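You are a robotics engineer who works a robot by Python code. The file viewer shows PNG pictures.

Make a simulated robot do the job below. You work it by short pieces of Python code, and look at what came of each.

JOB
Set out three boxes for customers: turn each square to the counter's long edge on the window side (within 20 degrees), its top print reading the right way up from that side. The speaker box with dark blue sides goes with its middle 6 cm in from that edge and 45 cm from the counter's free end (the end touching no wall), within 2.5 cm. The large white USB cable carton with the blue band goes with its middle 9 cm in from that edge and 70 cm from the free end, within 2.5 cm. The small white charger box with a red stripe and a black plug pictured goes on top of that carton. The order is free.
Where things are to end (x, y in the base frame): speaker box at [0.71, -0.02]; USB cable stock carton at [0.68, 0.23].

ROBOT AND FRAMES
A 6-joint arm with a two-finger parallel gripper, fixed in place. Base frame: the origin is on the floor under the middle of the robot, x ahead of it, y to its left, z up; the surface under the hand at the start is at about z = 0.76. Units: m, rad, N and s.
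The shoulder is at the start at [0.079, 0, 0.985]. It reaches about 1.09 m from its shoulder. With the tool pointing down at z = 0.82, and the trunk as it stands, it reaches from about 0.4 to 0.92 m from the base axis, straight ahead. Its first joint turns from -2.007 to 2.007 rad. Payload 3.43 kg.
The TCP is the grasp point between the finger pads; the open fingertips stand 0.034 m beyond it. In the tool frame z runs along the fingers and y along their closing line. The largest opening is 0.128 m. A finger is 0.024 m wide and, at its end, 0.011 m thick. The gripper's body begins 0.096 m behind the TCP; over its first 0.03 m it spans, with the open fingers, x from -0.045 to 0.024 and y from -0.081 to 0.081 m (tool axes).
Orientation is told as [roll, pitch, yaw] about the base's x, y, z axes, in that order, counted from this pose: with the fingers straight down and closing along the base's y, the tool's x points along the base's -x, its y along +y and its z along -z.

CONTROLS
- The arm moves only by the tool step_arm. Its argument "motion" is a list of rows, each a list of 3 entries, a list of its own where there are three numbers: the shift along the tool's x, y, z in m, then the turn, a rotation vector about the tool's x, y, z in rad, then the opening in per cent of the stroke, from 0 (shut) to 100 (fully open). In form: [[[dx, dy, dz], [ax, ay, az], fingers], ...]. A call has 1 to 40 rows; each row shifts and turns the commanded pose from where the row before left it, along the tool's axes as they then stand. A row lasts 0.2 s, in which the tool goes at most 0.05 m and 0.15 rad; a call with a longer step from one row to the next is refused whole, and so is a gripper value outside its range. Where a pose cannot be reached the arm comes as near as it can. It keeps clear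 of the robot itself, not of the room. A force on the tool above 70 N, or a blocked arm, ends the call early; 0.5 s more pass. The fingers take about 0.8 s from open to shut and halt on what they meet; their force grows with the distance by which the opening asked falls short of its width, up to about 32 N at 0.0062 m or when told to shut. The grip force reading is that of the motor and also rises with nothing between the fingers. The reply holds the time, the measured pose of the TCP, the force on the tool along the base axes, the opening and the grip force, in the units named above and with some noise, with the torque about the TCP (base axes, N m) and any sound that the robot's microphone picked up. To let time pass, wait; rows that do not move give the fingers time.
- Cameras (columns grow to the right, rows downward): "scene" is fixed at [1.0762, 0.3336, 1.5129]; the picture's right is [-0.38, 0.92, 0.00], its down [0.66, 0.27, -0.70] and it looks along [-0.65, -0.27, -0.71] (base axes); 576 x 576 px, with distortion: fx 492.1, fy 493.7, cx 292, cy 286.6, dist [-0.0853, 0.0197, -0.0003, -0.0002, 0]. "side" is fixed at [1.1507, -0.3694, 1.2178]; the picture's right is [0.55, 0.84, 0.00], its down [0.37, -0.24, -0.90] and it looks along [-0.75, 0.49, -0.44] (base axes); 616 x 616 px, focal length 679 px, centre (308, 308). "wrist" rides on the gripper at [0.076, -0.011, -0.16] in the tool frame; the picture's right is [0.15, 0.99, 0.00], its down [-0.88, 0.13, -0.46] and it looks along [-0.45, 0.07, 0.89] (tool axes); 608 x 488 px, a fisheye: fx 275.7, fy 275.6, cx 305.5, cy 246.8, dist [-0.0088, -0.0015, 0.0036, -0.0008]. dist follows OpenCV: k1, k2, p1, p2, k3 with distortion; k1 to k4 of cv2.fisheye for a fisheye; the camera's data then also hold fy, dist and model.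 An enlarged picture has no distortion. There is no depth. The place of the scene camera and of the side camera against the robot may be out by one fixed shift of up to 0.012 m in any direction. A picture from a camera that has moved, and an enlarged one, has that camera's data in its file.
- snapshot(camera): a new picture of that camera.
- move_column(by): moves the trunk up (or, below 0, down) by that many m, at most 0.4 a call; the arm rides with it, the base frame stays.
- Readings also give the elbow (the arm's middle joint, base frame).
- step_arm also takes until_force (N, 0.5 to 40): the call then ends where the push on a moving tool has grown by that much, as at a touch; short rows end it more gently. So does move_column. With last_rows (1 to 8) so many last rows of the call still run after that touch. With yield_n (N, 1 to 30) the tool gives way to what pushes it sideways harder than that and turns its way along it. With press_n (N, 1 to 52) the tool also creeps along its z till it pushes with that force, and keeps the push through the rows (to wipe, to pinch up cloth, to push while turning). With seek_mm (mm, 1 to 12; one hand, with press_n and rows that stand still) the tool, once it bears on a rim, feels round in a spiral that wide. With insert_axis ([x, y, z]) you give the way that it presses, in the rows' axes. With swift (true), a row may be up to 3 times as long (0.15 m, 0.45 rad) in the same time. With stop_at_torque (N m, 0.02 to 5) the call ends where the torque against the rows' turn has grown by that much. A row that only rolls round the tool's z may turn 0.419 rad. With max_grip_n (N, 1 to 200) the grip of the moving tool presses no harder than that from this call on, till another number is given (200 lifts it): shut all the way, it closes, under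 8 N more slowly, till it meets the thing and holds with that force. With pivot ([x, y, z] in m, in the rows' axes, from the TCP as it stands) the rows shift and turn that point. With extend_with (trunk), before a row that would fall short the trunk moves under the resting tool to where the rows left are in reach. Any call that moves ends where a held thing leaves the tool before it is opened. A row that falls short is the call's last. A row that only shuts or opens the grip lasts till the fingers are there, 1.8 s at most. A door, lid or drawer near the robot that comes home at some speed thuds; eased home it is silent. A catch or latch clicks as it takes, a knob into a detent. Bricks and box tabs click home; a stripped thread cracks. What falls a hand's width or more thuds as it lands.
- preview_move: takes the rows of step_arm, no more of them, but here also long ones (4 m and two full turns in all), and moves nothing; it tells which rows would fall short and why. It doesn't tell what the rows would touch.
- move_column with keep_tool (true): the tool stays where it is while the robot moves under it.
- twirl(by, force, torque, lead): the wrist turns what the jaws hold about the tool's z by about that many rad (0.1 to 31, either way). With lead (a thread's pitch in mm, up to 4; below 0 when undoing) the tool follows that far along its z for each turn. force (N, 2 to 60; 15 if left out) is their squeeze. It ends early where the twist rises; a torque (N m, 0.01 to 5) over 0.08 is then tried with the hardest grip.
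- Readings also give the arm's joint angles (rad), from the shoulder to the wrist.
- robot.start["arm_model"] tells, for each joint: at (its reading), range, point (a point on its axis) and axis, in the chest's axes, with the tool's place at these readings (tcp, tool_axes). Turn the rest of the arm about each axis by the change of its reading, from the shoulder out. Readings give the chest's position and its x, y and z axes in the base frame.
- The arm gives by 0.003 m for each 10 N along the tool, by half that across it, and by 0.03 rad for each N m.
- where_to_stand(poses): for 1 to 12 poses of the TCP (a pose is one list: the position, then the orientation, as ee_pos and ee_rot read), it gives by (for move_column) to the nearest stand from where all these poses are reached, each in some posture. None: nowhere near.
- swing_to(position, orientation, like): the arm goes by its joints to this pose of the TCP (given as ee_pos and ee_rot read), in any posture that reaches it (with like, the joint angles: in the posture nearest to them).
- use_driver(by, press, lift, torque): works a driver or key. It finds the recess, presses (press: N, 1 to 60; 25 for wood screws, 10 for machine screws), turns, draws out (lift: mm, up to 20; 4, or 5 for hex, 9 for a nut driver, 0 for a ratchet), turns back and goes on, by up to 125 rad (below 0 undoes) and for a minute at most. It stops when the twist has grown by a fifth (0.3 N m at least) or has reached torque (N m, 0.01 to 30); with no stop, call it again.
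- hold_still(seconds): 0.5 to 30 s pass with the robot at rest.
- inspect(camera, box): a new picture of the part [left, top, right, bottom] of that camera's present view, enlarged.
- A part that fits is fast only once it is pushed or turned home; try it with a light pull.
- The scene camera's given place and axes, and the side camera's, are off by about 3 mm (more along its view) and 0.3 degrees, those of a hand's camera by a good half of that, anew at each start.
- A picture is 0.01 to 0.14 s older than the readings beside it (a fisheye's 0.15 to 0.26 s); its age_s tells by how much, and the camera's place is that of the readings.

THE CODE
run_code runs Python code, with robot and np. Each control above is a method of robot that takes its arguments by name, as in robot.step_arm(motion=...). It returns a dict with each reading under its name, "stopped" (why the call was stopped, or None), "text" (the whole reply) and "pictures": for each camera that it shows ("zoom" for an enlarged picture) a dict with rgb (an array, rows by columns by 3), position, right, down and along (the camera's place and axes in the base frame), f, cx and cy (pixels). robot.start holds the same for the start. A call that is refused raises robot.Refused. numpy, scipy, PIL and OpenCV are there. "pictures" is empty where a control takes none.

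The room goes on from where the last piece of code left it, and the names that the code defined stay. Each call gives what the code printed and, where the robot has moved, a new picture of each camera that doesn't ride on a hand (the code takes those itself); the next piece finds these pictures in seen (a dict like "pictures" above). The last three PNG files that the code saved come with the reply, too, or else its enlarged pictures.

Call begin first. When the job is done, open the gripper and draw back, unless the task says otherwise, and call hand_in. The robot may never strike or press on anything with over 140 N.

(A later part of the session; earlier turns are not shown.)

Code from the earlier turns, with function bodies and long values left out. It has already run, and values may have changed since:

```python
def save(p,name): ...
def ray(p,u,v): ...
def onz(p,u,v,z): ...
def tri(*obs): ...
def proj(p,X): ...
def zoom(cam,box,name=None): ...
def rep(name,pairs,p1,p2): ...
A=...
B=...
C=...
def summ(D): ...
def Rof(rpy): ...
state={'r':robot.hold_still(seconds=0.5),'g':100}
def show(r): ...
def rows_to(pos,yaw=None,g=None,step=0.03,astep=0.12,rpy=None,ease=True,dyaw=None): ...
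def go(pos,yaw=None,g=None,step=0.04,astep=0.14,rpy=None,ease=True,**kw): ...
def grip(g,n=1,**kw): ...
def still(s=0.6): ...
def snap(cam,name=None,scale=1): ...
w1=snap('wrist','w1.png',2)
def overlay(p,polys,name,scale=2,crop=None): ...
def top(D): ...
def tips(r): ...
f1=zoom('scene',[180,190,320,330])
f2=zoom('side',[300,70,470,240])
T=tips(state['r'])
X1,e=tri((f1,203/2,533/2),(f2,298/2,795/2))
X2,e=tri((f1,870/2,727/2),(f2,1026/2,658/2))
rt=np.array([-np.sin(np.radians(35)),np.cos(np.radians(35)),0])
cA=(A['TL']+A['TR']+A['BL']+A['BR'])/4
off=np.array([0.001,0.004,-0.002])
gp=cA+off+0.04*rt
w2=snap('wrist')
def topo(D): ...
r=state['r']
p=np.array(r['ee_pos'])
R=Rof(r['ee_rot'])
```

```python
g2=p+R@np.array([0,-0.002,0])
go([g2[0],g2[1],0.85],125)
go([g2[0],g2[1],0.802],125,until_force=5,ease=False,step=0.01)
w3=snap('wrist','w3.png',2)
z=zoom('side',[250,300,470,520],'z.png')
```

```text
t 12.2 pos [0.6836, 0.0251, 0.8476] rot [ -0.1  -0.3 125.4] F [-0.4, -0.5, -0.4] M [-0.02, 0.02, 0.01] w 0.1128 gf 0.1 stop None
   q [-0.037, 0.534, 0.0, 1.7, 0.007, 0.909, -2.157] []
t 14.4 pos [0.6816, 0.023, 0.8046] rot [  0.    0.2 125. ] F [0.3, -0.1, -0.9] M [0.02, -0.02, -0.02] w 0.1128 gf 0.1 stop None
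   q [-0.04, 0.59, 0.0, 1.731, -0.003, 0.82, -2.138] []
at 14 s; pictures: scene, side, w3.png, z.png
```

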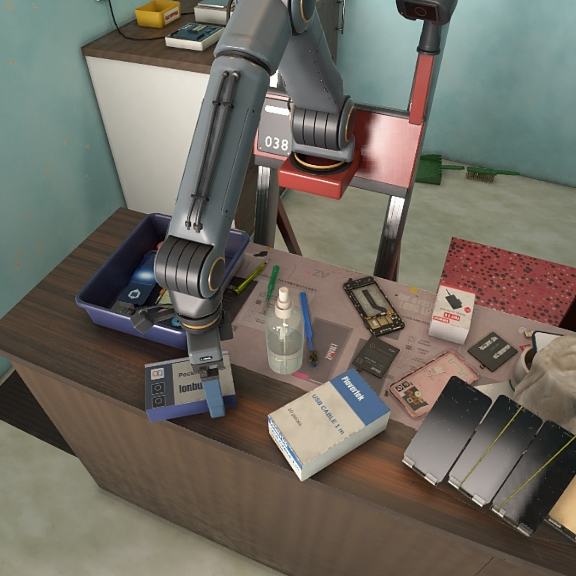

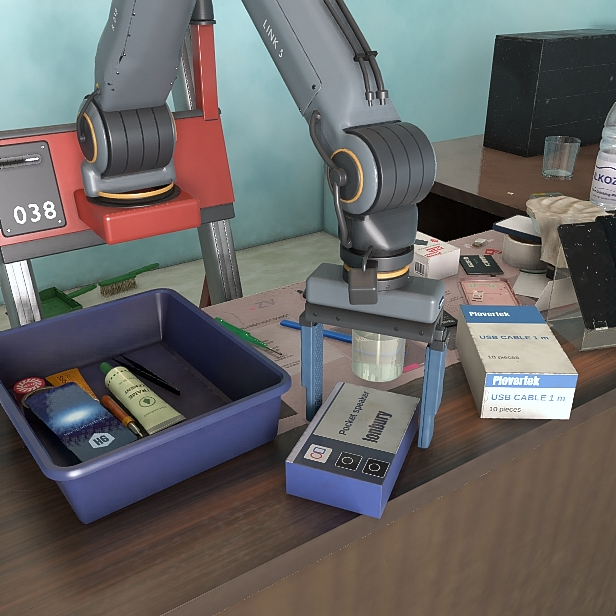

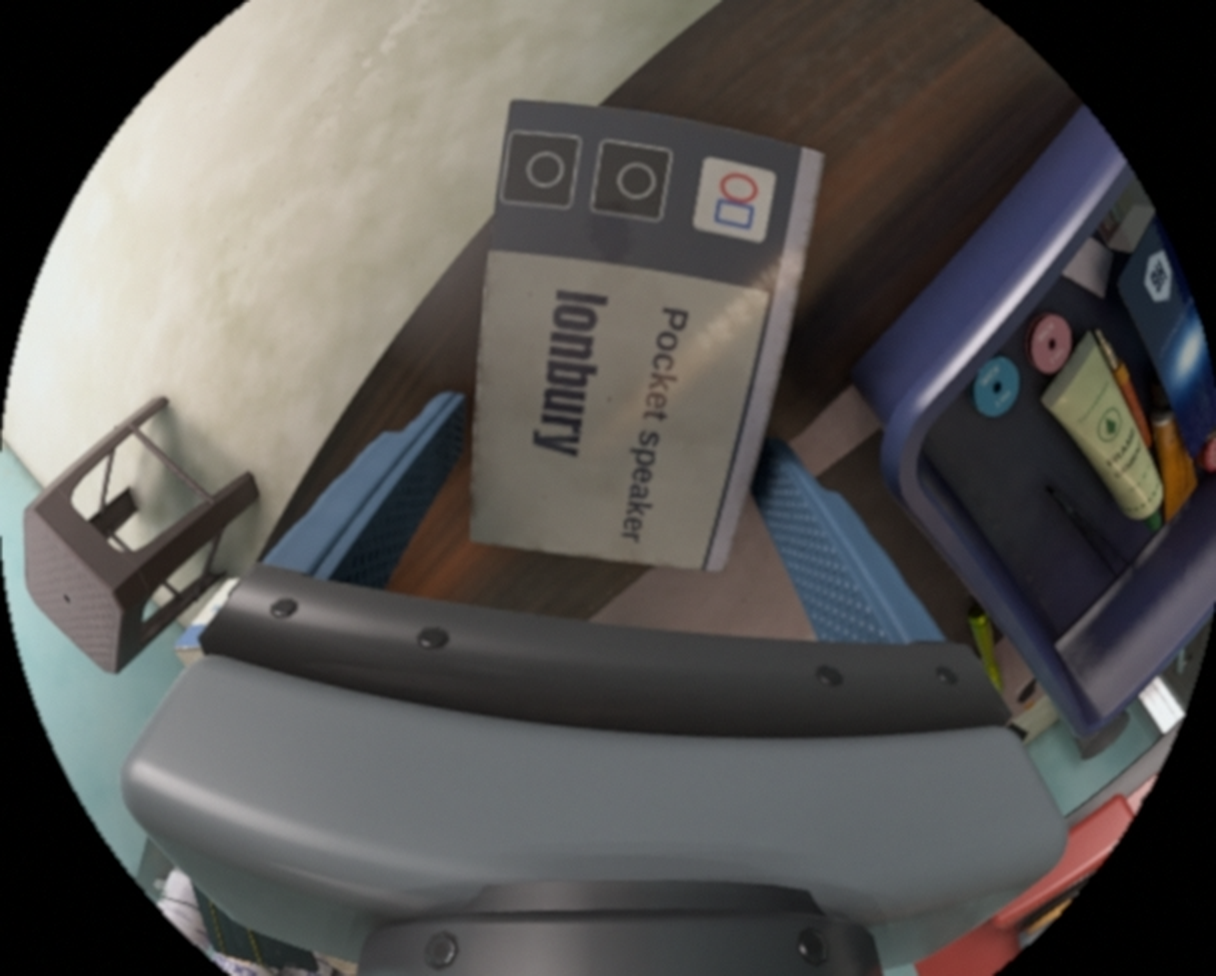

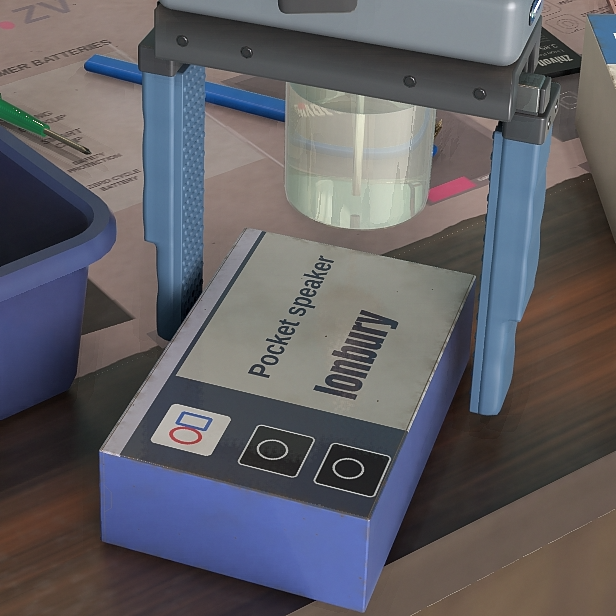

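```python
still(0.5)
p=np.array(state['r']['ee_pos'])
go([p[0],p[1],0.801],125)
grip(0,max_grip_n=22)
still(0.6)
pA=np.array(state['r']['ee_pos'])
go(pA+[0,0,0.012],125,step=0.006)
still(0.8)
z=zoom('side',[250,300,470,520],'z.png')
```

```text
t 14.9 pos [0.6815, 0.0231, 0.8048] rot [  0.    0.2 125. ] F [1.0, 0.1, 0.3] M [0.0, 0.0, -0.02] w 0.1128 gf 0.0 stop None
   q [-0.04, 0.588, 0.0, 1.731, -0.003, 0.82, -2.138] ['mean force: [0.46, 0.5, 0.03]']
t 15.6 pos [0.6812, 0.0249, 0.7995] rot [  0.    0.2 125. ] F [0.6, 0.0, -0.6] M [0.01, -0.02, 0.0] w 0.1128 gf 0.0 stop None
   q [-0.042, 0.595, 0.0, 1.733, -0.003, 0.813, -2.136] []
t 18.5 pos [0.6815, 0.0249, 0.7999] rot [  0.1   0.2 125. ] F [-0.7, -1.0, 0.9] M [-0.08, -0.01, -0.04] w 0.0938 gf 19.0 stop None
   q [-0.042, 0.595, 0.0, 1.731, -0.003, 0.815, -2.136] ['mean force: [-0.17, 0.02, 0.31]']
t 19.1 pos [0.6815, 0.0249, 0.8] rot [  0.1   0.2 124.9] F [-1.1, 1.9, 2.2] M [-0.06, -0.23, -0.05] w 0.0938 gf 18.4 stop None
   q [-0.042, 0.595, 0.0, 1.73, -0.003, 0.817, -2.136] ['mean force: [-0.78, 0.12, 1.06]']
t 20.2 pos [0.6802, 0.0226, 0.8141] rot [  0.1  -0.1 125.1] F [0.0, -0.1, -2.3] M [0.1, 0.07, 0.0] w 0.0938 gf 18.4 stop None
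   q [-0.037, 0.578, 0.0, 1.726, 0.002, 0.841, -2.145] []
t 21.0 pos [0.6802, 0.0227, 0.8139] rot [  0.1  -0.1 125.1] F [-0.4, 0.2, -3.1] M [0.06, 0.08, -0.02] w 0.0938 gf 18.2 stop None
   q [-0.037, 0.578, 0.0, 1.726, 0.002, 0.841, -2.145] ['mean force: [-0.01, 0.31, -2.6]']
at 21 s; pictures: scene, side, z.png
```

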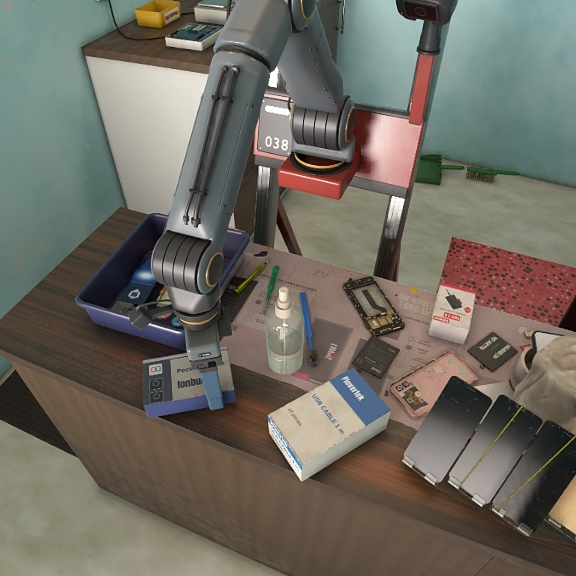

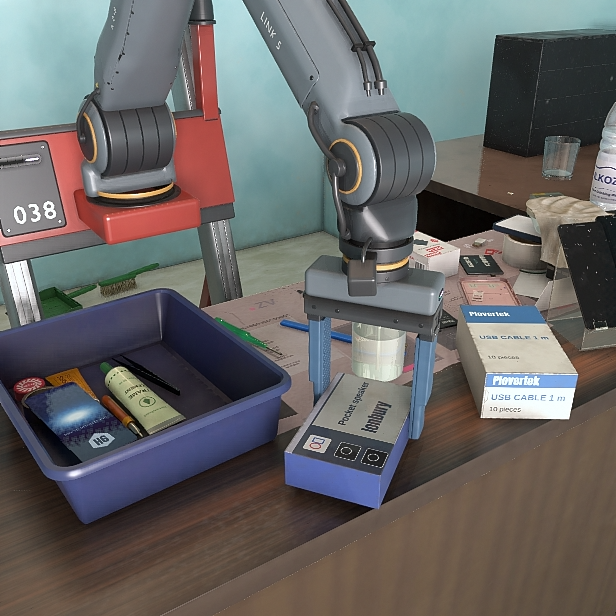

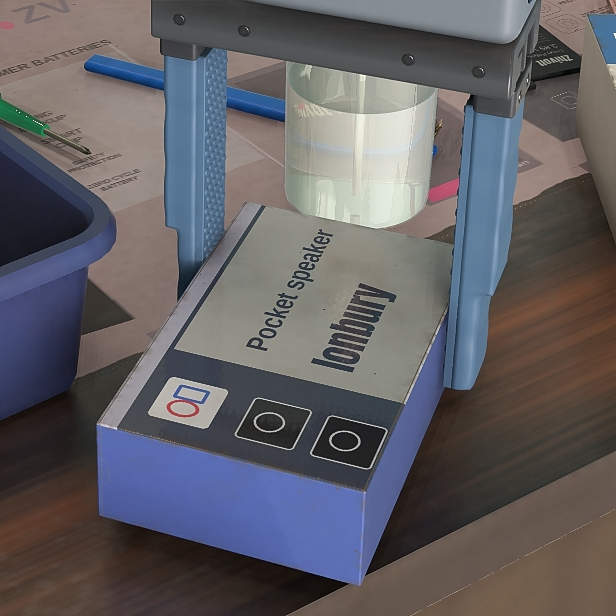

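```python
go([0.712,0.020,0.813],90,step=0.01,astep=0.07)
still(0.6)
z=zoom('side',[230,300,470,540],'z.png')
go([0.712,0.020,0.797],90,step=0.002,ease=False,until_force=4)
still(0.6)
```

```text
t 24.3 pos [0.711, 0.0212, 0.8112] rot [-0.1 -0.2 89.9] F [-0.3, -0.6, -2.7] M [0.09, 0.01, 0.0] w 0.0938 gf 18.9 stop None
   q [-0.031, 0.635, 0.0, 1.625, 0.003, 0.878, -1.539] []
t 24.9 pos [0.7109, 0.0212, 0.8113] rot [-0.2 -0.2 90. ] F [0.5, -0.9, -2.0] M [0.12, -0.01, 0.04] w 0.0938 gf 18.3 stop None
   q [-0.031, 0.635, 0.0, 1.625, 0.002, 0.878, -1.539] ['mean force: [-0.03, 0.0, -2.44]']
t 27.1 pos [0.7131, 0.0189, 0.8021] rot [ 0.1  0.  90. ] F [-0.2, 0.0, -3.4] M [0.04, -0.03, -0.01] w 0.0938 gf 18.6 stop stopped in row 8: the force on the tool changed by as much as was asked; the commanded pose now lies on the row's line, as far along as the tool got
   q [-0.03, 0.653, 0.0, 1.625, -0.002, 0.864, -1.541] ["stopped in row 8: the force on the tool changed by as much as was asked; the commanded pose now lies on the row's line, as far along as the tool got"]
t 27.7 pos [0.7132, 0.019, 0.8022] rot [ 0.1  0.  90. ] F [-0.1, 0.3, -2.6] M [0.05, -0.03, -0.03] w 0.0938 gf 18.0 stop None
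   q [-0.03, 0.653, 0.0, 1.625, 0.0, 0.866, -1.541] ['mean force: [-0.02, 0.03, -2.06]']
at 28 s; pictures: scene, side, z.png
```

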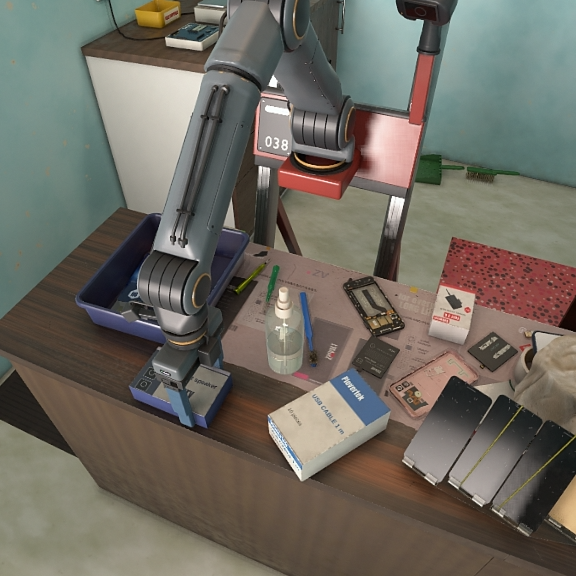

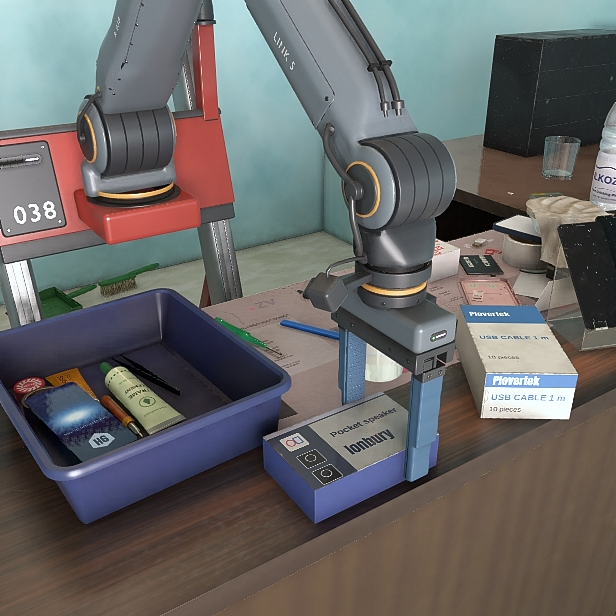

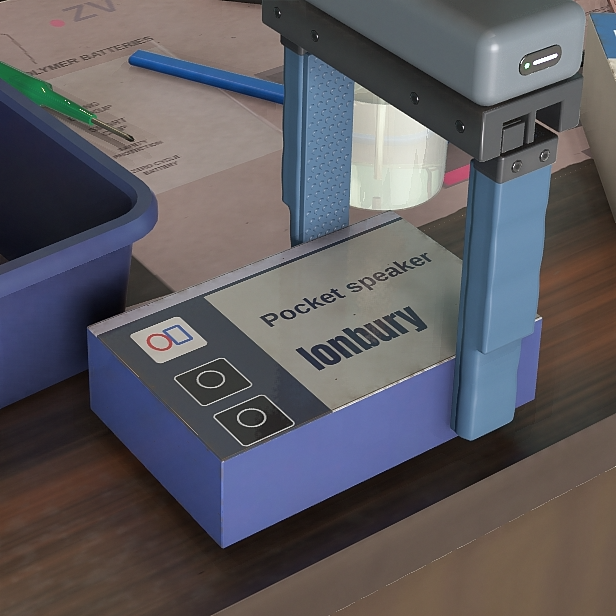

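```python
r=robot.step_arm(motion=[[[0,0,0.001],[0,0,0],0]]*2+[[[0,0,0],[0,0,0],0]]*3); state['r']=r; show(r)
grip(90); still(0.5)
p=np.array(state['r']['ee_pos'])
go([p[0],p[1],0.88],90,step=0.02)
go([p[0],p[1],1.06],90)
still(0.5)
a2=zoom('scene',[115,325,255,465],'a2.png')
```

```text
t 28.8 pos [0.7125, 0.0188, 0.8008] rot [ 0.1  0.  90. ] F [-1.3, 0.0, 5.3] M [0.29, 0.16, 0.14] w 0.0939 gf 18.9 stop None
   q [-0.03, 0.654, 0.0, 1.623, 0.0, 0.864, -1.541] ['mean force: [-0.96, -0.23, 4.4]']
t 30.0 pos [0.7125, 0.0189, 0.8007] rot [ 0.1  0.  90. ] F [-0.7, 0.2, 0.7] M [0.01, 0.0, 0.0] w 0.1152 gf 0.1 stop None
   q [-0.03, 0.654, 0.0, 1.625, 0.0, 0.864, -1.541] ['mean force: [-0.16, 0.13, -0.61]']
t 30.5 pos [0.7125, 0.0188, 0.8007] rot [ 0.1  0.  90. ] F [0.3, 0.0, 0.2] M [0.0, 0.02, 0.01] w 0.1152 gf 0.1 stop None
   q [-0.03, 0.654, 0.0, 1.625, 0.0, 0.864, -1.541] ['mean force: [0.19, 0.26, 0.23]']
t 32.1 pos [0.7128, 0.0215, 0.8778] rot [ 0.  0. 90.] F [0.0, -0.4, 0.1] M [0.0, 0.02, -0.03] w 0.1152 gf 0.0 stop None
   q [-0.031, 0.56, 0.0, 1.578, 0.0, 1.005, -1.539] []
t 33.9 pos [0.7109, 0.0156, 1.0612] rot [ 0.  0. 90.] F [0.4, 0.0, -0.5] M [-0.03, 0.01, 0.0] w 0.1152 gf 0.0 stop None
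   q [-0.024, 0.431, 0.0, 1.326, 0.0, 1.386, -1.546] []
t 34.4 pos [0.7109, 0.0156, 1.0615] rot [ 0.1  0.  90. ] F [0.7, -0.2, 0.7] M [-0.02, -0.04, 0.03] w 0.1152 gf 0.0 stop None
   q [-0.024, 0.431, 0.0, 1.325, 0.0, 1.386, -1.546] ['mean force: [0.01, -0.04, -0.13]']
at 34 s; pictures: scene, side, a2.png
```

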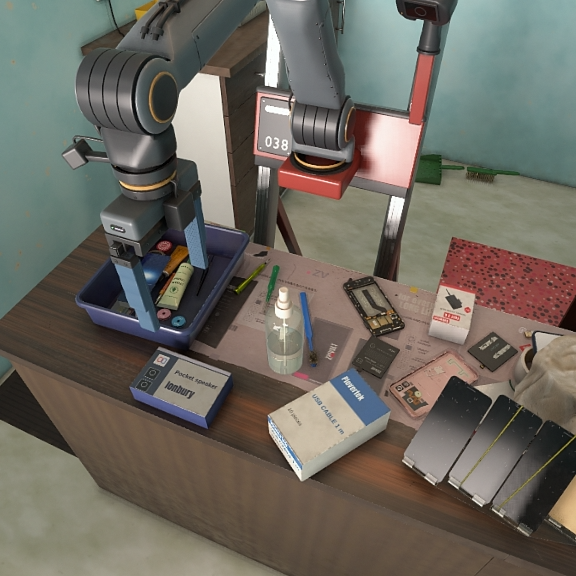

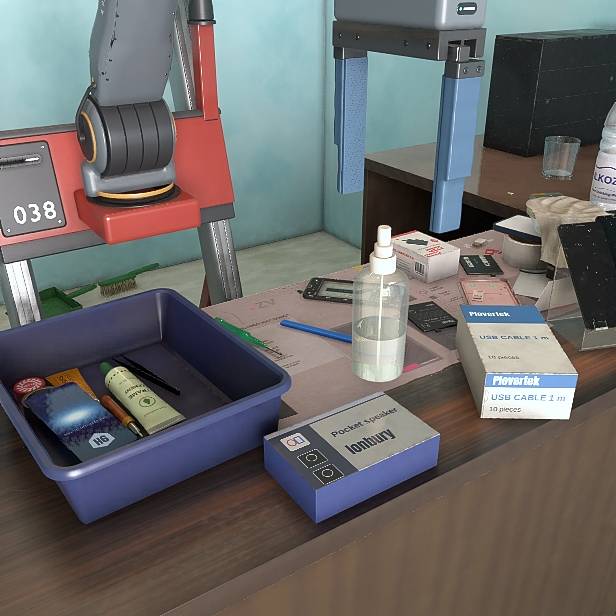

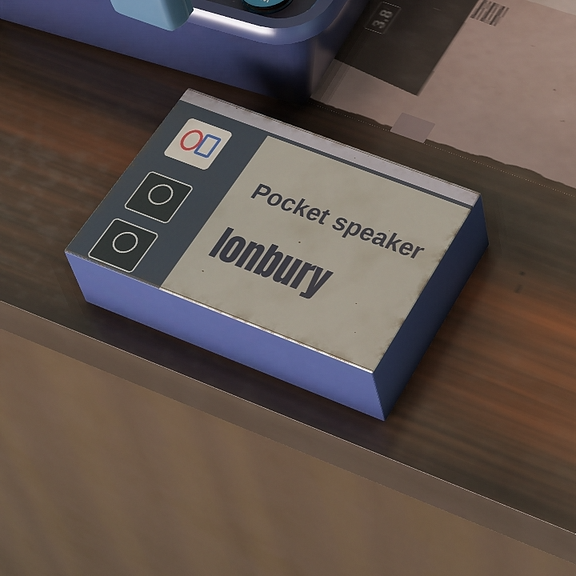

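```python
A2={k:onz(a2,*uv,0.7985)+off for k,uv in {'TL':(188,88),'TR':(480,193),'BR':(373,373),'BL':(65,251)}.items()}
summ(A2)
cB=sum(top(B))/4+off
go([cB[0],cB[1],1.06],-35.3,g=100)
go([cB[0],cB[1],0.91],-35.3)
still(0.6)
w4=snap('wrist')
overlay(w4,[topo(B)]+tips(state['r']),'o1.png',2)
```

```text
c [ 0.7115 -0.0215  0.7965] w 0.14867705005784315 h 0.09335437532269815 yaw -0.09145911008822563 0.06208797609485856
t 39.4 pos [0.688, 0.241, 1.059] rot [ -0.1   0.  -35.3] F [-0.5, -0.3, 0.7] M [-0.02, 0.03, 0.03] w 0.1276 gf 0.1 stop None
   q [-0.377, 0.489, 0.0, 1.241, -0.002, 1.412, 0.993] []
t 41.2 pos [0.6833, 0.2409, 0.9092] rot [  0.1  -0.3 -35.2] F [0.3, -1.2, -0.2] M [0.02, -0.03, 0.02] w 0.1276 gf 0.1 stop None
   q [-0.38, 0.562, 0.0, 1.491, -0.002, 1.086, 0.995] []
t 41.8 pos [0.6834, 0.2409, 0.9095] rot [  0.2  -0.3 -35.2] F [0.3, 0.1, 0.4] M [0.02, -0.02, 0.03] w 0.1276 gf 0.1 stop None
   q [-0.38, 0.562, 0.0, 1.491, -0.002, 1.086, 0.995] ['mean force: [0.04, 0.15, -0.15]']
at 42 s; pictures: scene, side, o1.png
```

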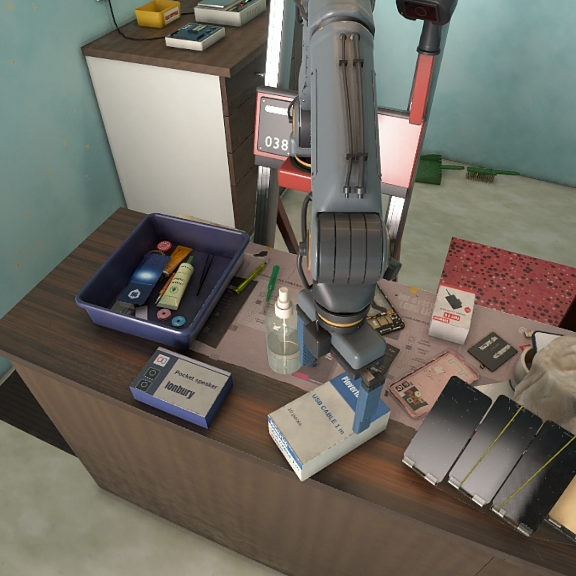

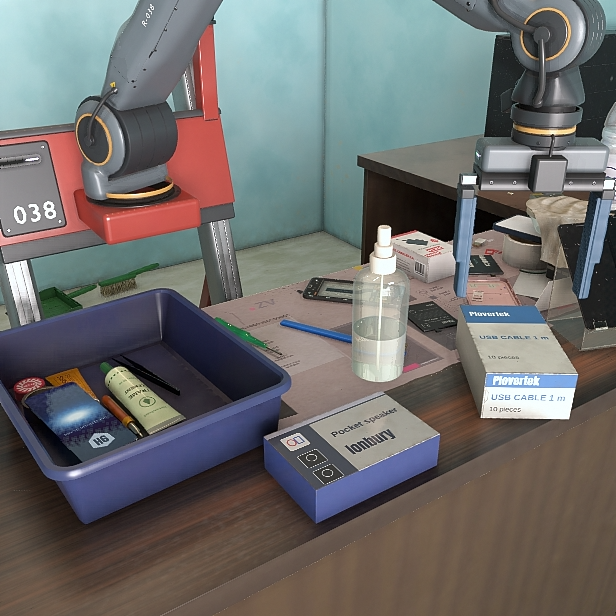

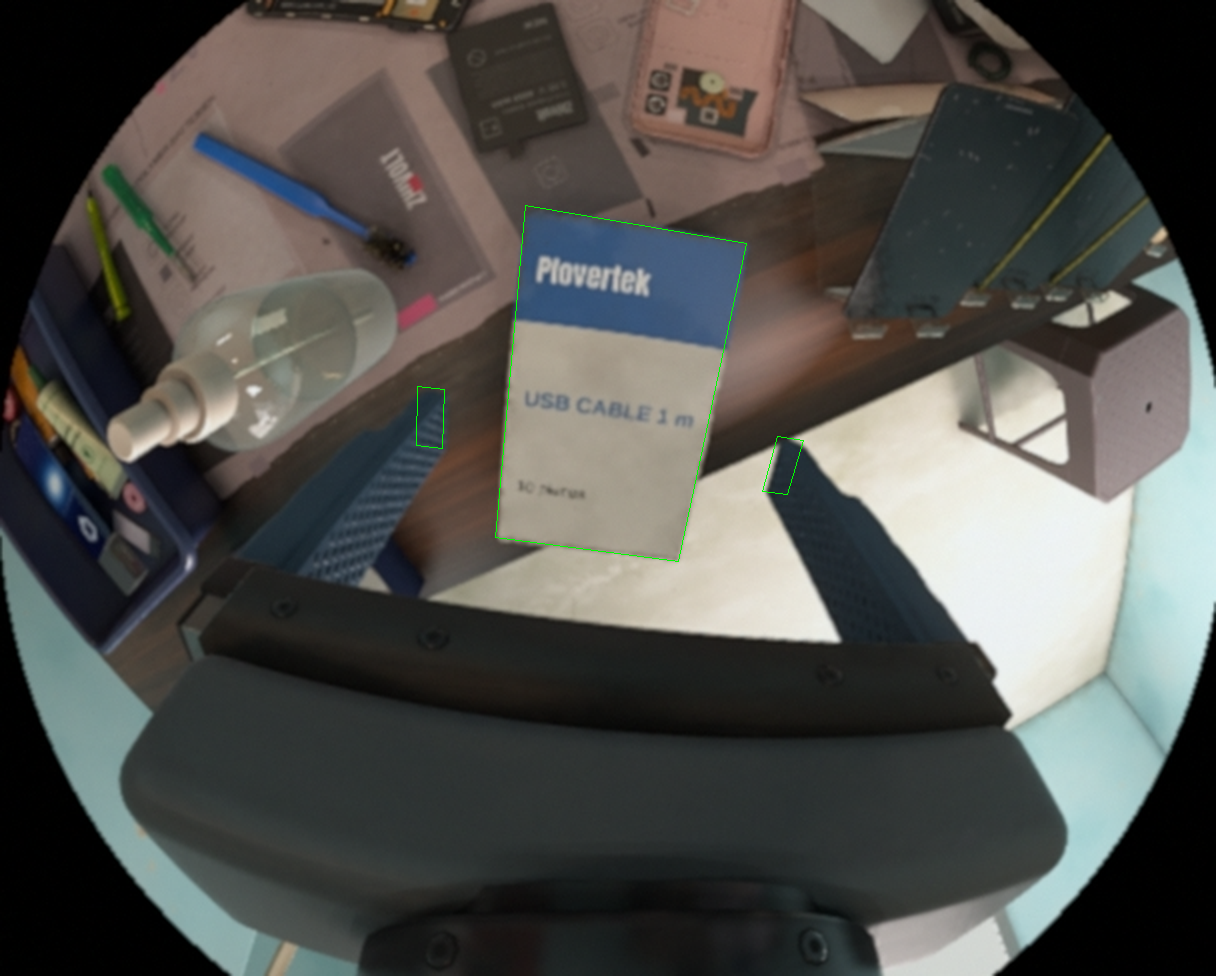

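```python
go([cB[0],cB[1],0.865],-35.3,step=0.02)
go([cB[0],cB[1],0.808],-35.3,until_force=5,ease=False,step=0.01)
assert state['r']['stopped'] is None
grip(0,max_grip_n=22)
still(0.6)
pB=np.array(state['r']['ee_pos'])
go(pB+[0,0,0.014],-35.3,step=0.006)
still(0.8)
z=zoom('side',[400,240,616,456],'z.png')
```

```text
t 43.0 pos [0.686, 0.2396, 0.8656] rot [  0.3   0.1 -35.5] F [-0.1, 0.1, 0.0] M [-0.03, 0.01, 0.01] w 0.1276 gf 0.0 stop None
   q [-0.375, 0.611, 0.0, 1.522, 0.005, 1.007, 0.991] []
t 45.6 pos [0.6848, 0.2406, 0.8074] rot [ -0.2   0.5 -35.5] F [0.1, -0.5, -0.2] M [0.01, 0.03, 0.0] w 0.1276 gf 0.0 stop None
   q [-0.377, 0.684, 0.0, 1.546, 0.005, 0.918, 0.993] []
t 47.4 pos [0.6853, 0.2422, 0.8082] rot [ -0.2   0.5 -35.5] F [0.0, -0.8, 0.6] M [0.16, 0.03, 0.09] w 0.0987 gf 17.3 stop None
   q [-0.377, 0.684, 0.0, 1.546, 0.005, 0.92, 0.993] ['mean force: [-0.07, -0.14, 0.16]']
t 48.0 pos [0.6853, 0.2422, 0.8082] rot [ -0.2   0.5 -35.5] F [-1.7, -1.1, 0.9] M [0.23, 0.1, 0.12] w 0.0984 gf 18.7 stop None
   q [-0.377, 0.684, 0.0, 1.546, 0.005, 0.92, 0.993] ['mean force: [-0.57, -0.33, 0.65]']
t 49.1 pos [0.6846, 0.2397, 0.8229] rot [ -0.1  -0.3 -35. ] F [0.0, -0.2, -2.8] M [-0.01, 0.03, -0.03] w 0.0984 gf 18.6 stop None
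   q [-0.379, 0.661, 0.0, 1.55, -0.005, 0.929, 0.993] []
t 49.9 pos [0.6846, 0.2396, 0.8228] rot [ -0.1  -0.2 -35. ] F [-0.6, -1.0, -2.3] M [-0.03, 0.01, -0.01] w 0.0984 gf 18.4 stop None
   q [-0.379, 0.661, 0.0, 1.55, -0.005, 0.929, 0.995] ['mean force: [0.37, 0.01, -3.06]']
at 50 s; pictures: scene, side, z.png
```

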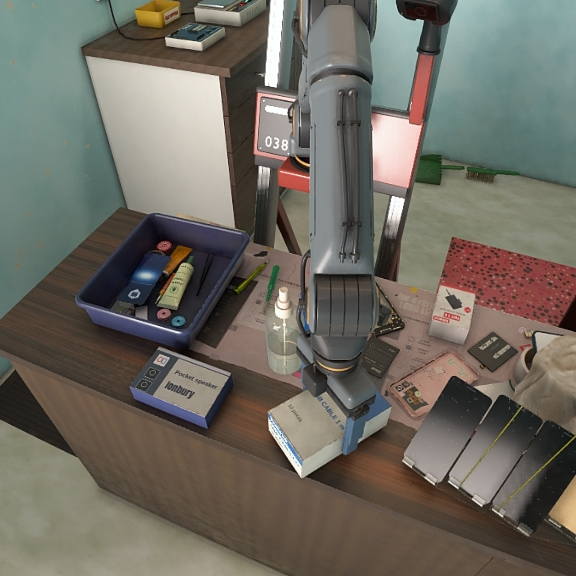

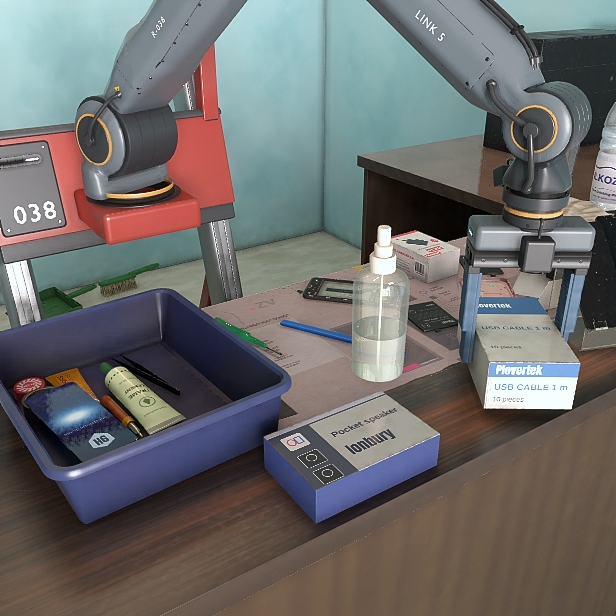

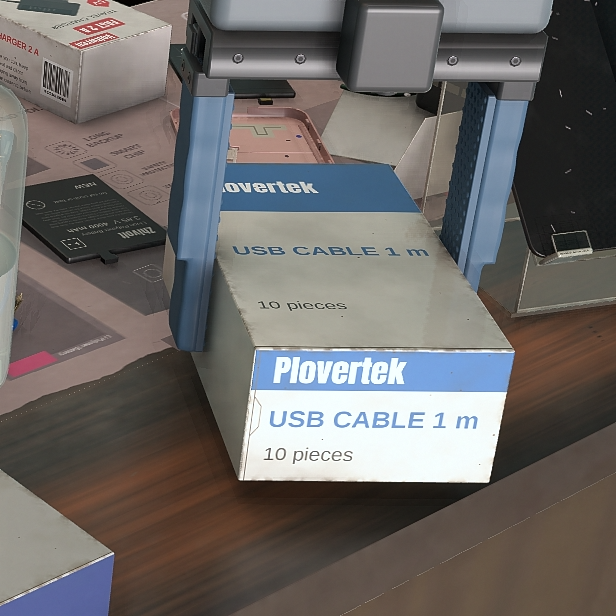

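```python
go([0.681,0.231,0.822],0,step=0.01,astep=0.07)
still(0.6)
go([0.681,0.231,0.802],0,step=0.002,ease=False,until_force=5)
still(0.6)
```

```text
t 53.2 pos [0.681, 0.2315, 0.8208] rot [-0.1 -0.3 -0.1] F [-0.3, 0.8, -3.4] M [-0.02, 0.01, 0.03] w 0.0984 gf 18.7 stop None
   q [-0.368, 0.649, 0.0, 1.574, -0.003, 0.916, 0.372] []
t 53.8 pos [0.6809, 0.2314, 0.8207] rot [-0.1 -0.2 -0.1] F [-0.3, -0.7, -3.4] M [0.0, 0.04, 0.0] w 0.0984 gf 18.3 stop None
   q [-0.368, 0.649, 0.0, 1.574, -0.003, 0.916, 0.374] ['mean force: [-0.05, 0.14, -3.06]']
t 56.1 pos [0.6816, 0.2306, 0.809] rot [-0.2  0.2 -0.2] F [-0.2, 0.1, -1.9] M [0.01, -0.04, -0.04] w 0.0984 gf 18.4 stop stopped in row 9: the force on the tool changed by as much as was asked; the commanded pose now lies on the row's line, as far along as the tool got
   q [-0.367, 0.668, 0.0, 1.574, -0.002, 0.904, 0.374] ["stopped in row 9: the force on the tool changed by as much as was asked; the commanded pose now lies on the row's line, as far along as the tool got"]
t 56.7 pos [0.6816, 0.2306, 0.809] rot [-0.2  0.2 -0.2] F [-0.2, -0.4, -3.9] M [0.04, -0.03, 0.02] w 0.0984 gf 19.0 stop None
   q [-0.367, 0.668, 0.0, 1.574, -0.002, 0.904, 0.374] ['mean force: [-0.08, 0.0, -2.25]']
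at 57 s; pictures: scene, side
```

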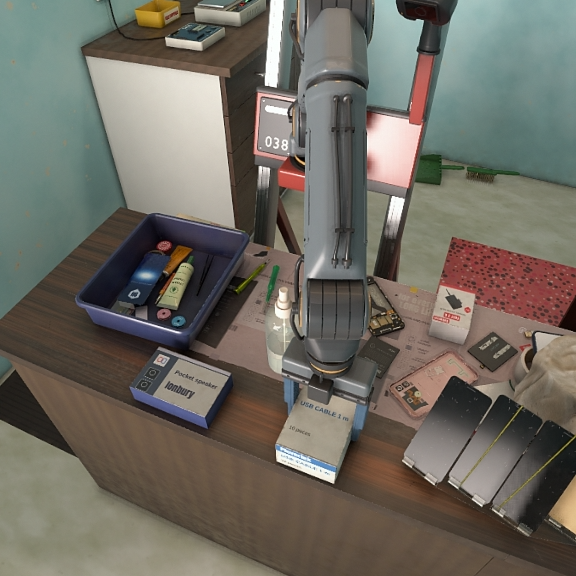

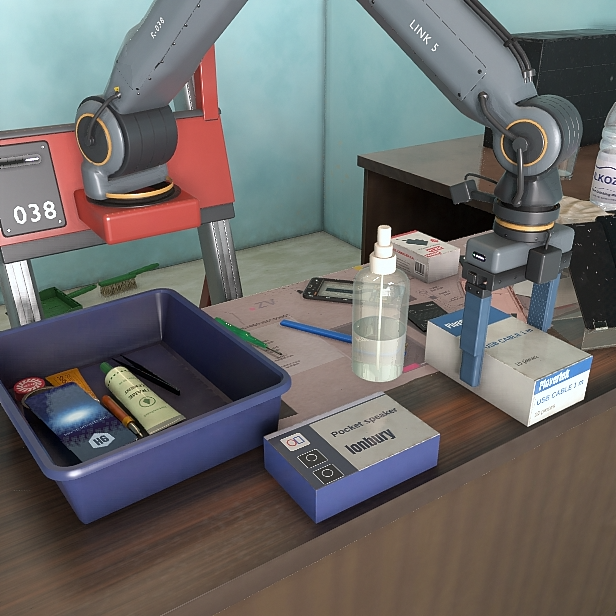

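```python
r=robot.step_arm(motion=[[[0,0,0.001],[0,0,0],0]]+[[[0,0,0],[0,0,0],0]]*3); state['r']=r; show(r)
grip(98); still(0.5)
p=np.array(state['r']['ee_pos'])
go([p[0],p[1],0.89],0,step=0.02)
go([p[0],p[1],1.06],0)
still(0.5)
cC=sum(top(C))/4+off
print(cC)
print(robot.where_to_stand(poses=[[cC[0],cC[1],0.80,0,0,np.radians(-178)],[cC[0],cC[1],1.06,0,0,np.radians(-178)]])['text'])
go([0.50,0.31,1.06],90)
print(robot.preview_move(motion=rows_to([cC[0],cC[1],1.04],182))['text'])
```

```text
t 57.5 pos [0.6817, 0.2306, 0.809] rot [-0.2  0.2 -0.2] F [-1.1, -0.7, 0.5] M [0.04, -0.26, 0.0] w 0.0984 gf 19.2 stop None
   q [-0.367, 0.668, 0.0, 1.574, -0.002, 0.904, 0.374] ['mean force: [-0.17, 0.11, -0.33]']
t 58.7 pos [0.6819, 0.2308, 0.809] rot [-0.2  0.2 -0.2] F [0.9, 0.3, 0.5] M [0.03, 0.02, -0.01] w 0.1254 gf 0.1 stop None
   q [-0.367, 0.668, 0.0, 1.574, -0.002, 0.904, 0.375] ['mean force: [-0.2, -0.11, -0.98]']
t 59.2 pos [0.6818, 0.2307, 0.8089] rot [-0.2  0.2 -0.2] F [0.0, -0.1, 0.2] M [0.03, -0.01, 0.01] w 0.1254 gf 0.1 stop None
   q [-0.367, 0.668, 0.0, 1.574, -0.002, 0.904, 0.375] ['mean force: [0.56, -0.16, 0.4]']
t 61.0 pos [0.6822, 0.2321, 0.8878] rot [ 0.  -0.3  0.2] F [0.0, -1.1, 0.9] M [0.0, -0.03, 0.03] w 0.1254 gf 0.1 stop None
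   q [-0.368, 0.571, 0.0, 1.531, -0.002, 1.035, 0.367] []
t 62.9 pos [0.6791, 0.2283, 1.0608] rot [0.5 0.  0.2] F [-0.4, -0.7, 0.0] M [0.01, 0.01, 0.03] w 0.1254 gf 0.0 stop None
   q [-0.361, 0.452, 0.0, 1.295, 0.007, 1.389, 0.358] []
t 63.4 pos [0.6791, 0.2283, 1.0605] rot [0.5 0.  0.2] F [-0.3, 0.3, -0.8] M [-0.01, -0.01, 0.02] w 0.1254 gf 0.1 stop None
   q [-0.361, 0.452, 0.0, 1.295, 0.007, 1.389, 0.358] ['mean force: [0.1, 0.11, 0.0]']
[0.3628 0.3859 0.8044]
by: 0.0
t 67.2 pos [0.5027, 0.3103, 1.059] rot [-0.1  0.3 89.8] F [0.1, 0.4, 0.2] M [-0.01, -0.01, 0.02] w 0.1254 gf 0.1 stop None
   q [-0.634, 0.169, 0.0, 1.691, -0.005, 1.281, -0.932] []
every row is in reach
at 67 s; pictures: scene, side
```

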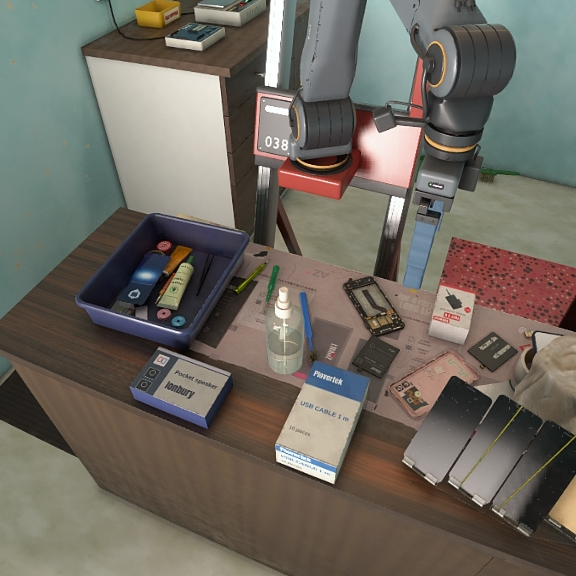

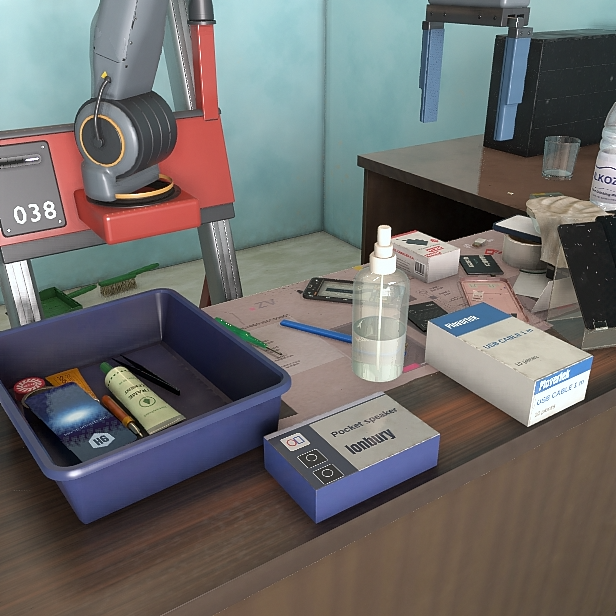

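```python
b2=zoom('scene',[255,350,400,495],'b2.png')
go([cC[0],cC[1],1.04],182,g=80)
go([cC[0],cC[1],0.90],182)
still(0.6)
w5=snap('wrist')
overlay(w5,[topo(C)]+tips(state['r']),'o1.png',2)
```

```text
t 71.1 pos [0.3623, 0.3893, 1.0432] rot [  -0.2   -0.3 -178. ] F [0.0, 0.1, -0.6] M [0.0, 0.0, 0.01] w 0.1024 gf 0.1 stop None
   q [-0.937, 0.077, 0.0, 1.848, 0.005, 1.218, -2.239] []
t 72.7 pos [0.3633, 0.3824, 0.8971] rot [  -0.2    0.1 -178.2] F [0.2, -0.8, -1.1] M [-0.03, 0.04, 0.0] w 0.1024 gf 0.1 stop None
   q [-0.93, 0.209, 0.0, 2.059, 0.002, 0.869, -2.244] []
t 73.3 pos [0.3633, 0.3825, 0.8975] rot [  -0.2    0.1 -178.2] F [-0.7, 0.1, -0.9] M [-0.04, -0.02, -0.01] w 0.1024 gf 0.0 stop None
   q [-0.93, 0.208, 0.0, 2.059, 0.002, 0.869, -2.244] ['mean force: [-0.21, -0.24, -0.07]']
at 73 s; pictures: scene, side, b2.png, o1.png
```

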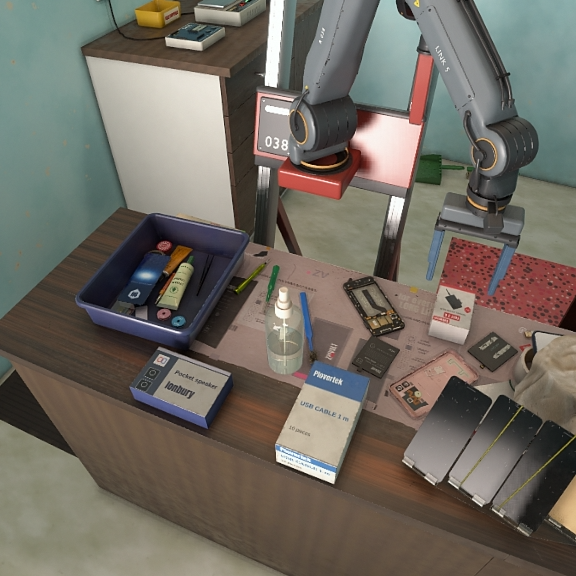

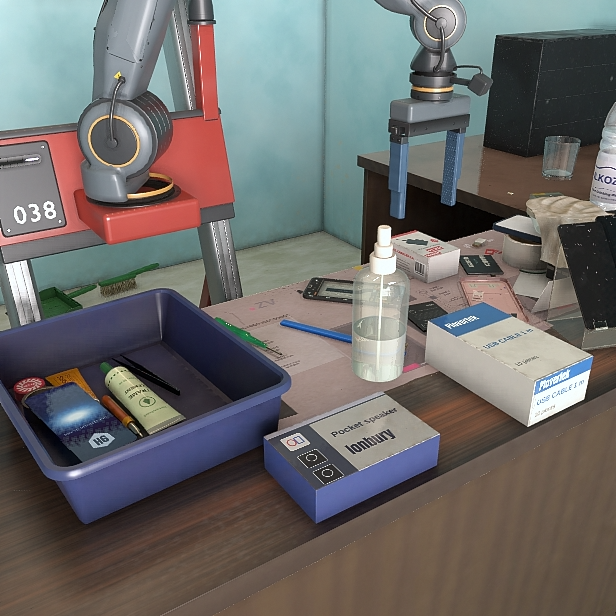

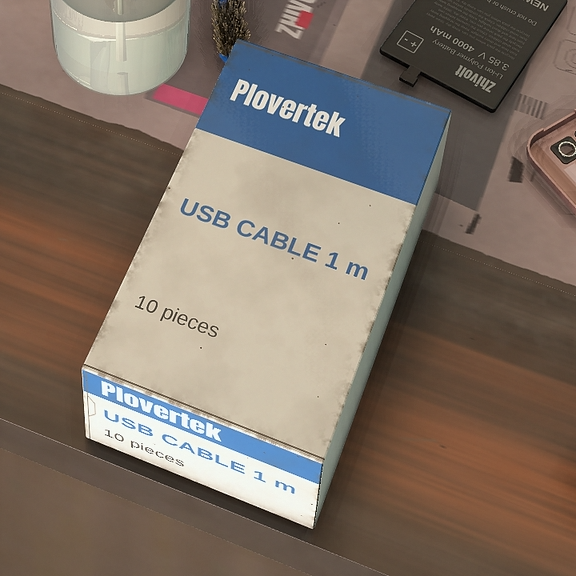

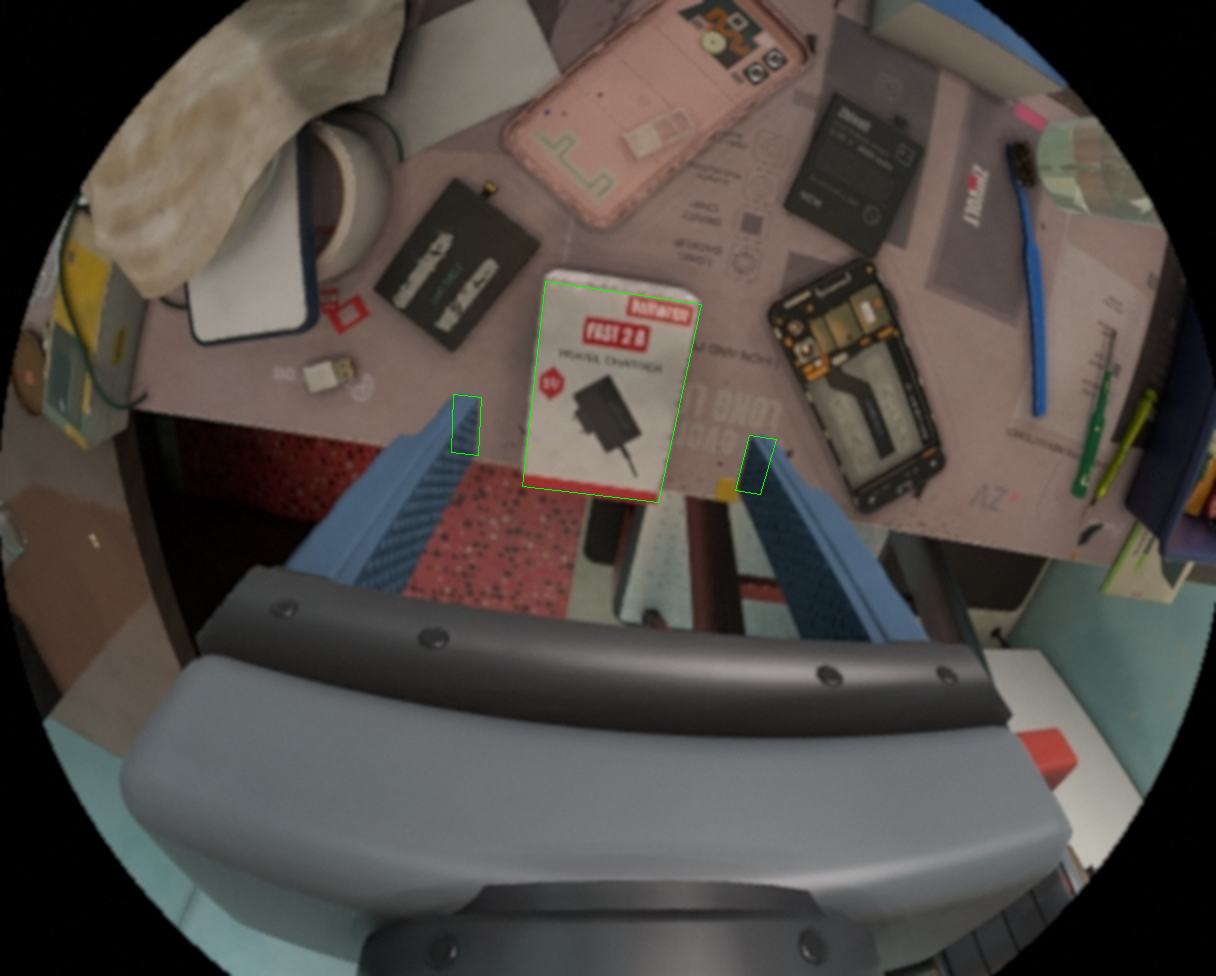

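```python
B2={k:onz(b2,*uv,0.8207)+off for k,uv in {'TL':(237,40),'TR':(450,110),'BR':(323,458),'BL':(83,365)}.items()}
cB2=summ(B2)
go([cC[0],cC[1]-0.001,0.855],182,step=0.02)
still(0.5)
go([cC[0],cC[1]-0.001,0.805],182,until_force=5,ease=False,step=0.01)
assert state['r']['stopped'] is None
grip(0,max_grip_n=16)
still(0.6)
pC=np.array(state['r']['ee_pos'])
go(pC+[0,0,0.04],182,step=0.012)
still(0.8)
w6=snap('wrist','w6.png',2)
z=zoom('side',[360,170,500,310],'z.png')
```

```text
c [0.6822 0.2312 0.8187] w 0.097525281500169 h 0.16648475922248573 yaw 0.2806937921500224 -0.3300919879396973
t 74.5 pos [0.3623, 0.3848, 0.8565] rot [   0.2    0.1 -177.9] F [0.3, 0.1, -0.3] M [0.0, -0.02, 0.02] w 0.1024 gf 0.0 stop None
   q [-0.939, 0.279, 0.0, 2.086, -0.003, 0.78, -2.238] []
t 75.0 pos [0.3623, 0.3848, 0.8568] rot [   0.2    0.1 -177.9] F [0.3, -0.2, 0.9] M [-0.01, 0.01, -0.01] w 0.1024 gf 0.1 stop None
   q [-0.939, 0.278, 0.0, 2.086, -0.003, 0.78, -2.238] ['mean force: [0.0, -0.71, -0.31]']
t 76.6 pos [0.3615, 0.3863, 0.8391] rot [   0.3   -0.1 -177.9] F [0.5, 0.2, -0.3] M [-0.02, 0.01, -0.03] w 0.1024 gf 0.0 stop stopped in row 3: the force on the tool changed by as much as was asked; the commanded pose now lies on the row's line, as far along as the tool got
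   q [-0.939, 0.309, 0.0, 2.094, -0.005, 0.742, -2.236] ["stopped in row 3: the force on the tool changed by as much as was asked; the commanded pose now lies on the row's line, as far along as the tool got"]
Traceback (most recent call last):
  File "code19", line 7, in <module>
    assert state['r']['stopped'] is None
           ^^^^^^^^^^^^^^^^^^^^^^^^^^^^^
AssertionError
at 77 s; pictures: scene, side
```

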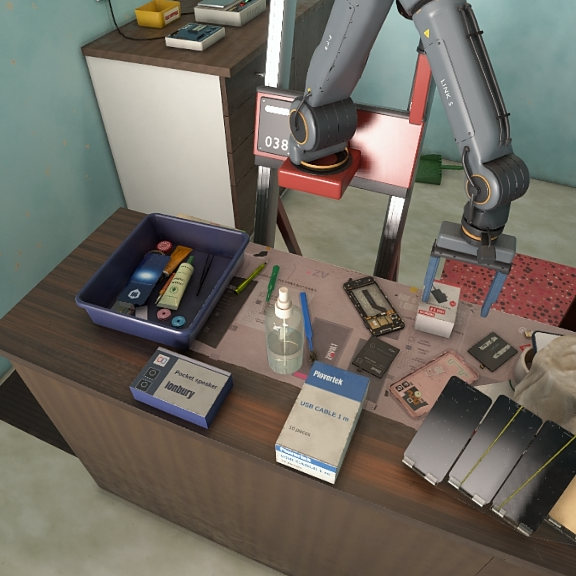

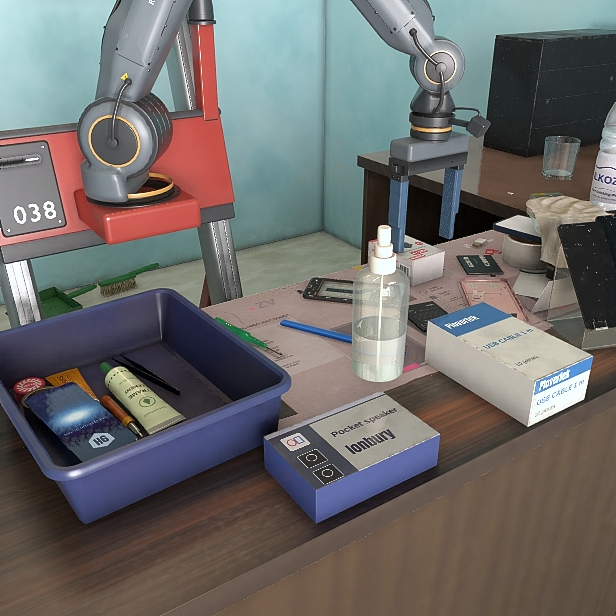

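```python
p=np.array(state['r']['ee_pos'])
go([p[0],p[1],0.90],182,step=0.02)
still(1.0)
w6=snap('wrist')
overlay(w6,[topo(C)]+tips(state['r']),'o1.png',2)
cc2=zoom('scene',[390,258,486,354],'cc2.png')
sc2=zoom('side',[360,205,470,315],'sc2.png')
```

```text
t 78.0 pos [0.3622, 0.3852, 0.9018] rot [   0.2    0.1 -177.9] F [0.2, -0.2, 1.0] M [0.01, -0.01, -0.01] w 0.1024 gf 0.0 stop None
   q [-0.937, 0.213, 0.0, 2.046, -0.003, 0.883, -2.238] []
t 79.0 pos [0.3622, 0.3853, 0.9014] rot [   0.2    0.1 -177.9] F [-1.1, -0.7, 0.8] M [0.0, -0.01, 0.01] w 0.1024 gf 0.1 stop None
   q [-0.937, 0.215, 0.0, 2.046, -0.003, 0.883, -2.238] ['mean force: [0.35, 0.06, 0.3]']
at 79 s; pictures: scene, side, o1.png, cc2.png, sc2.png
```

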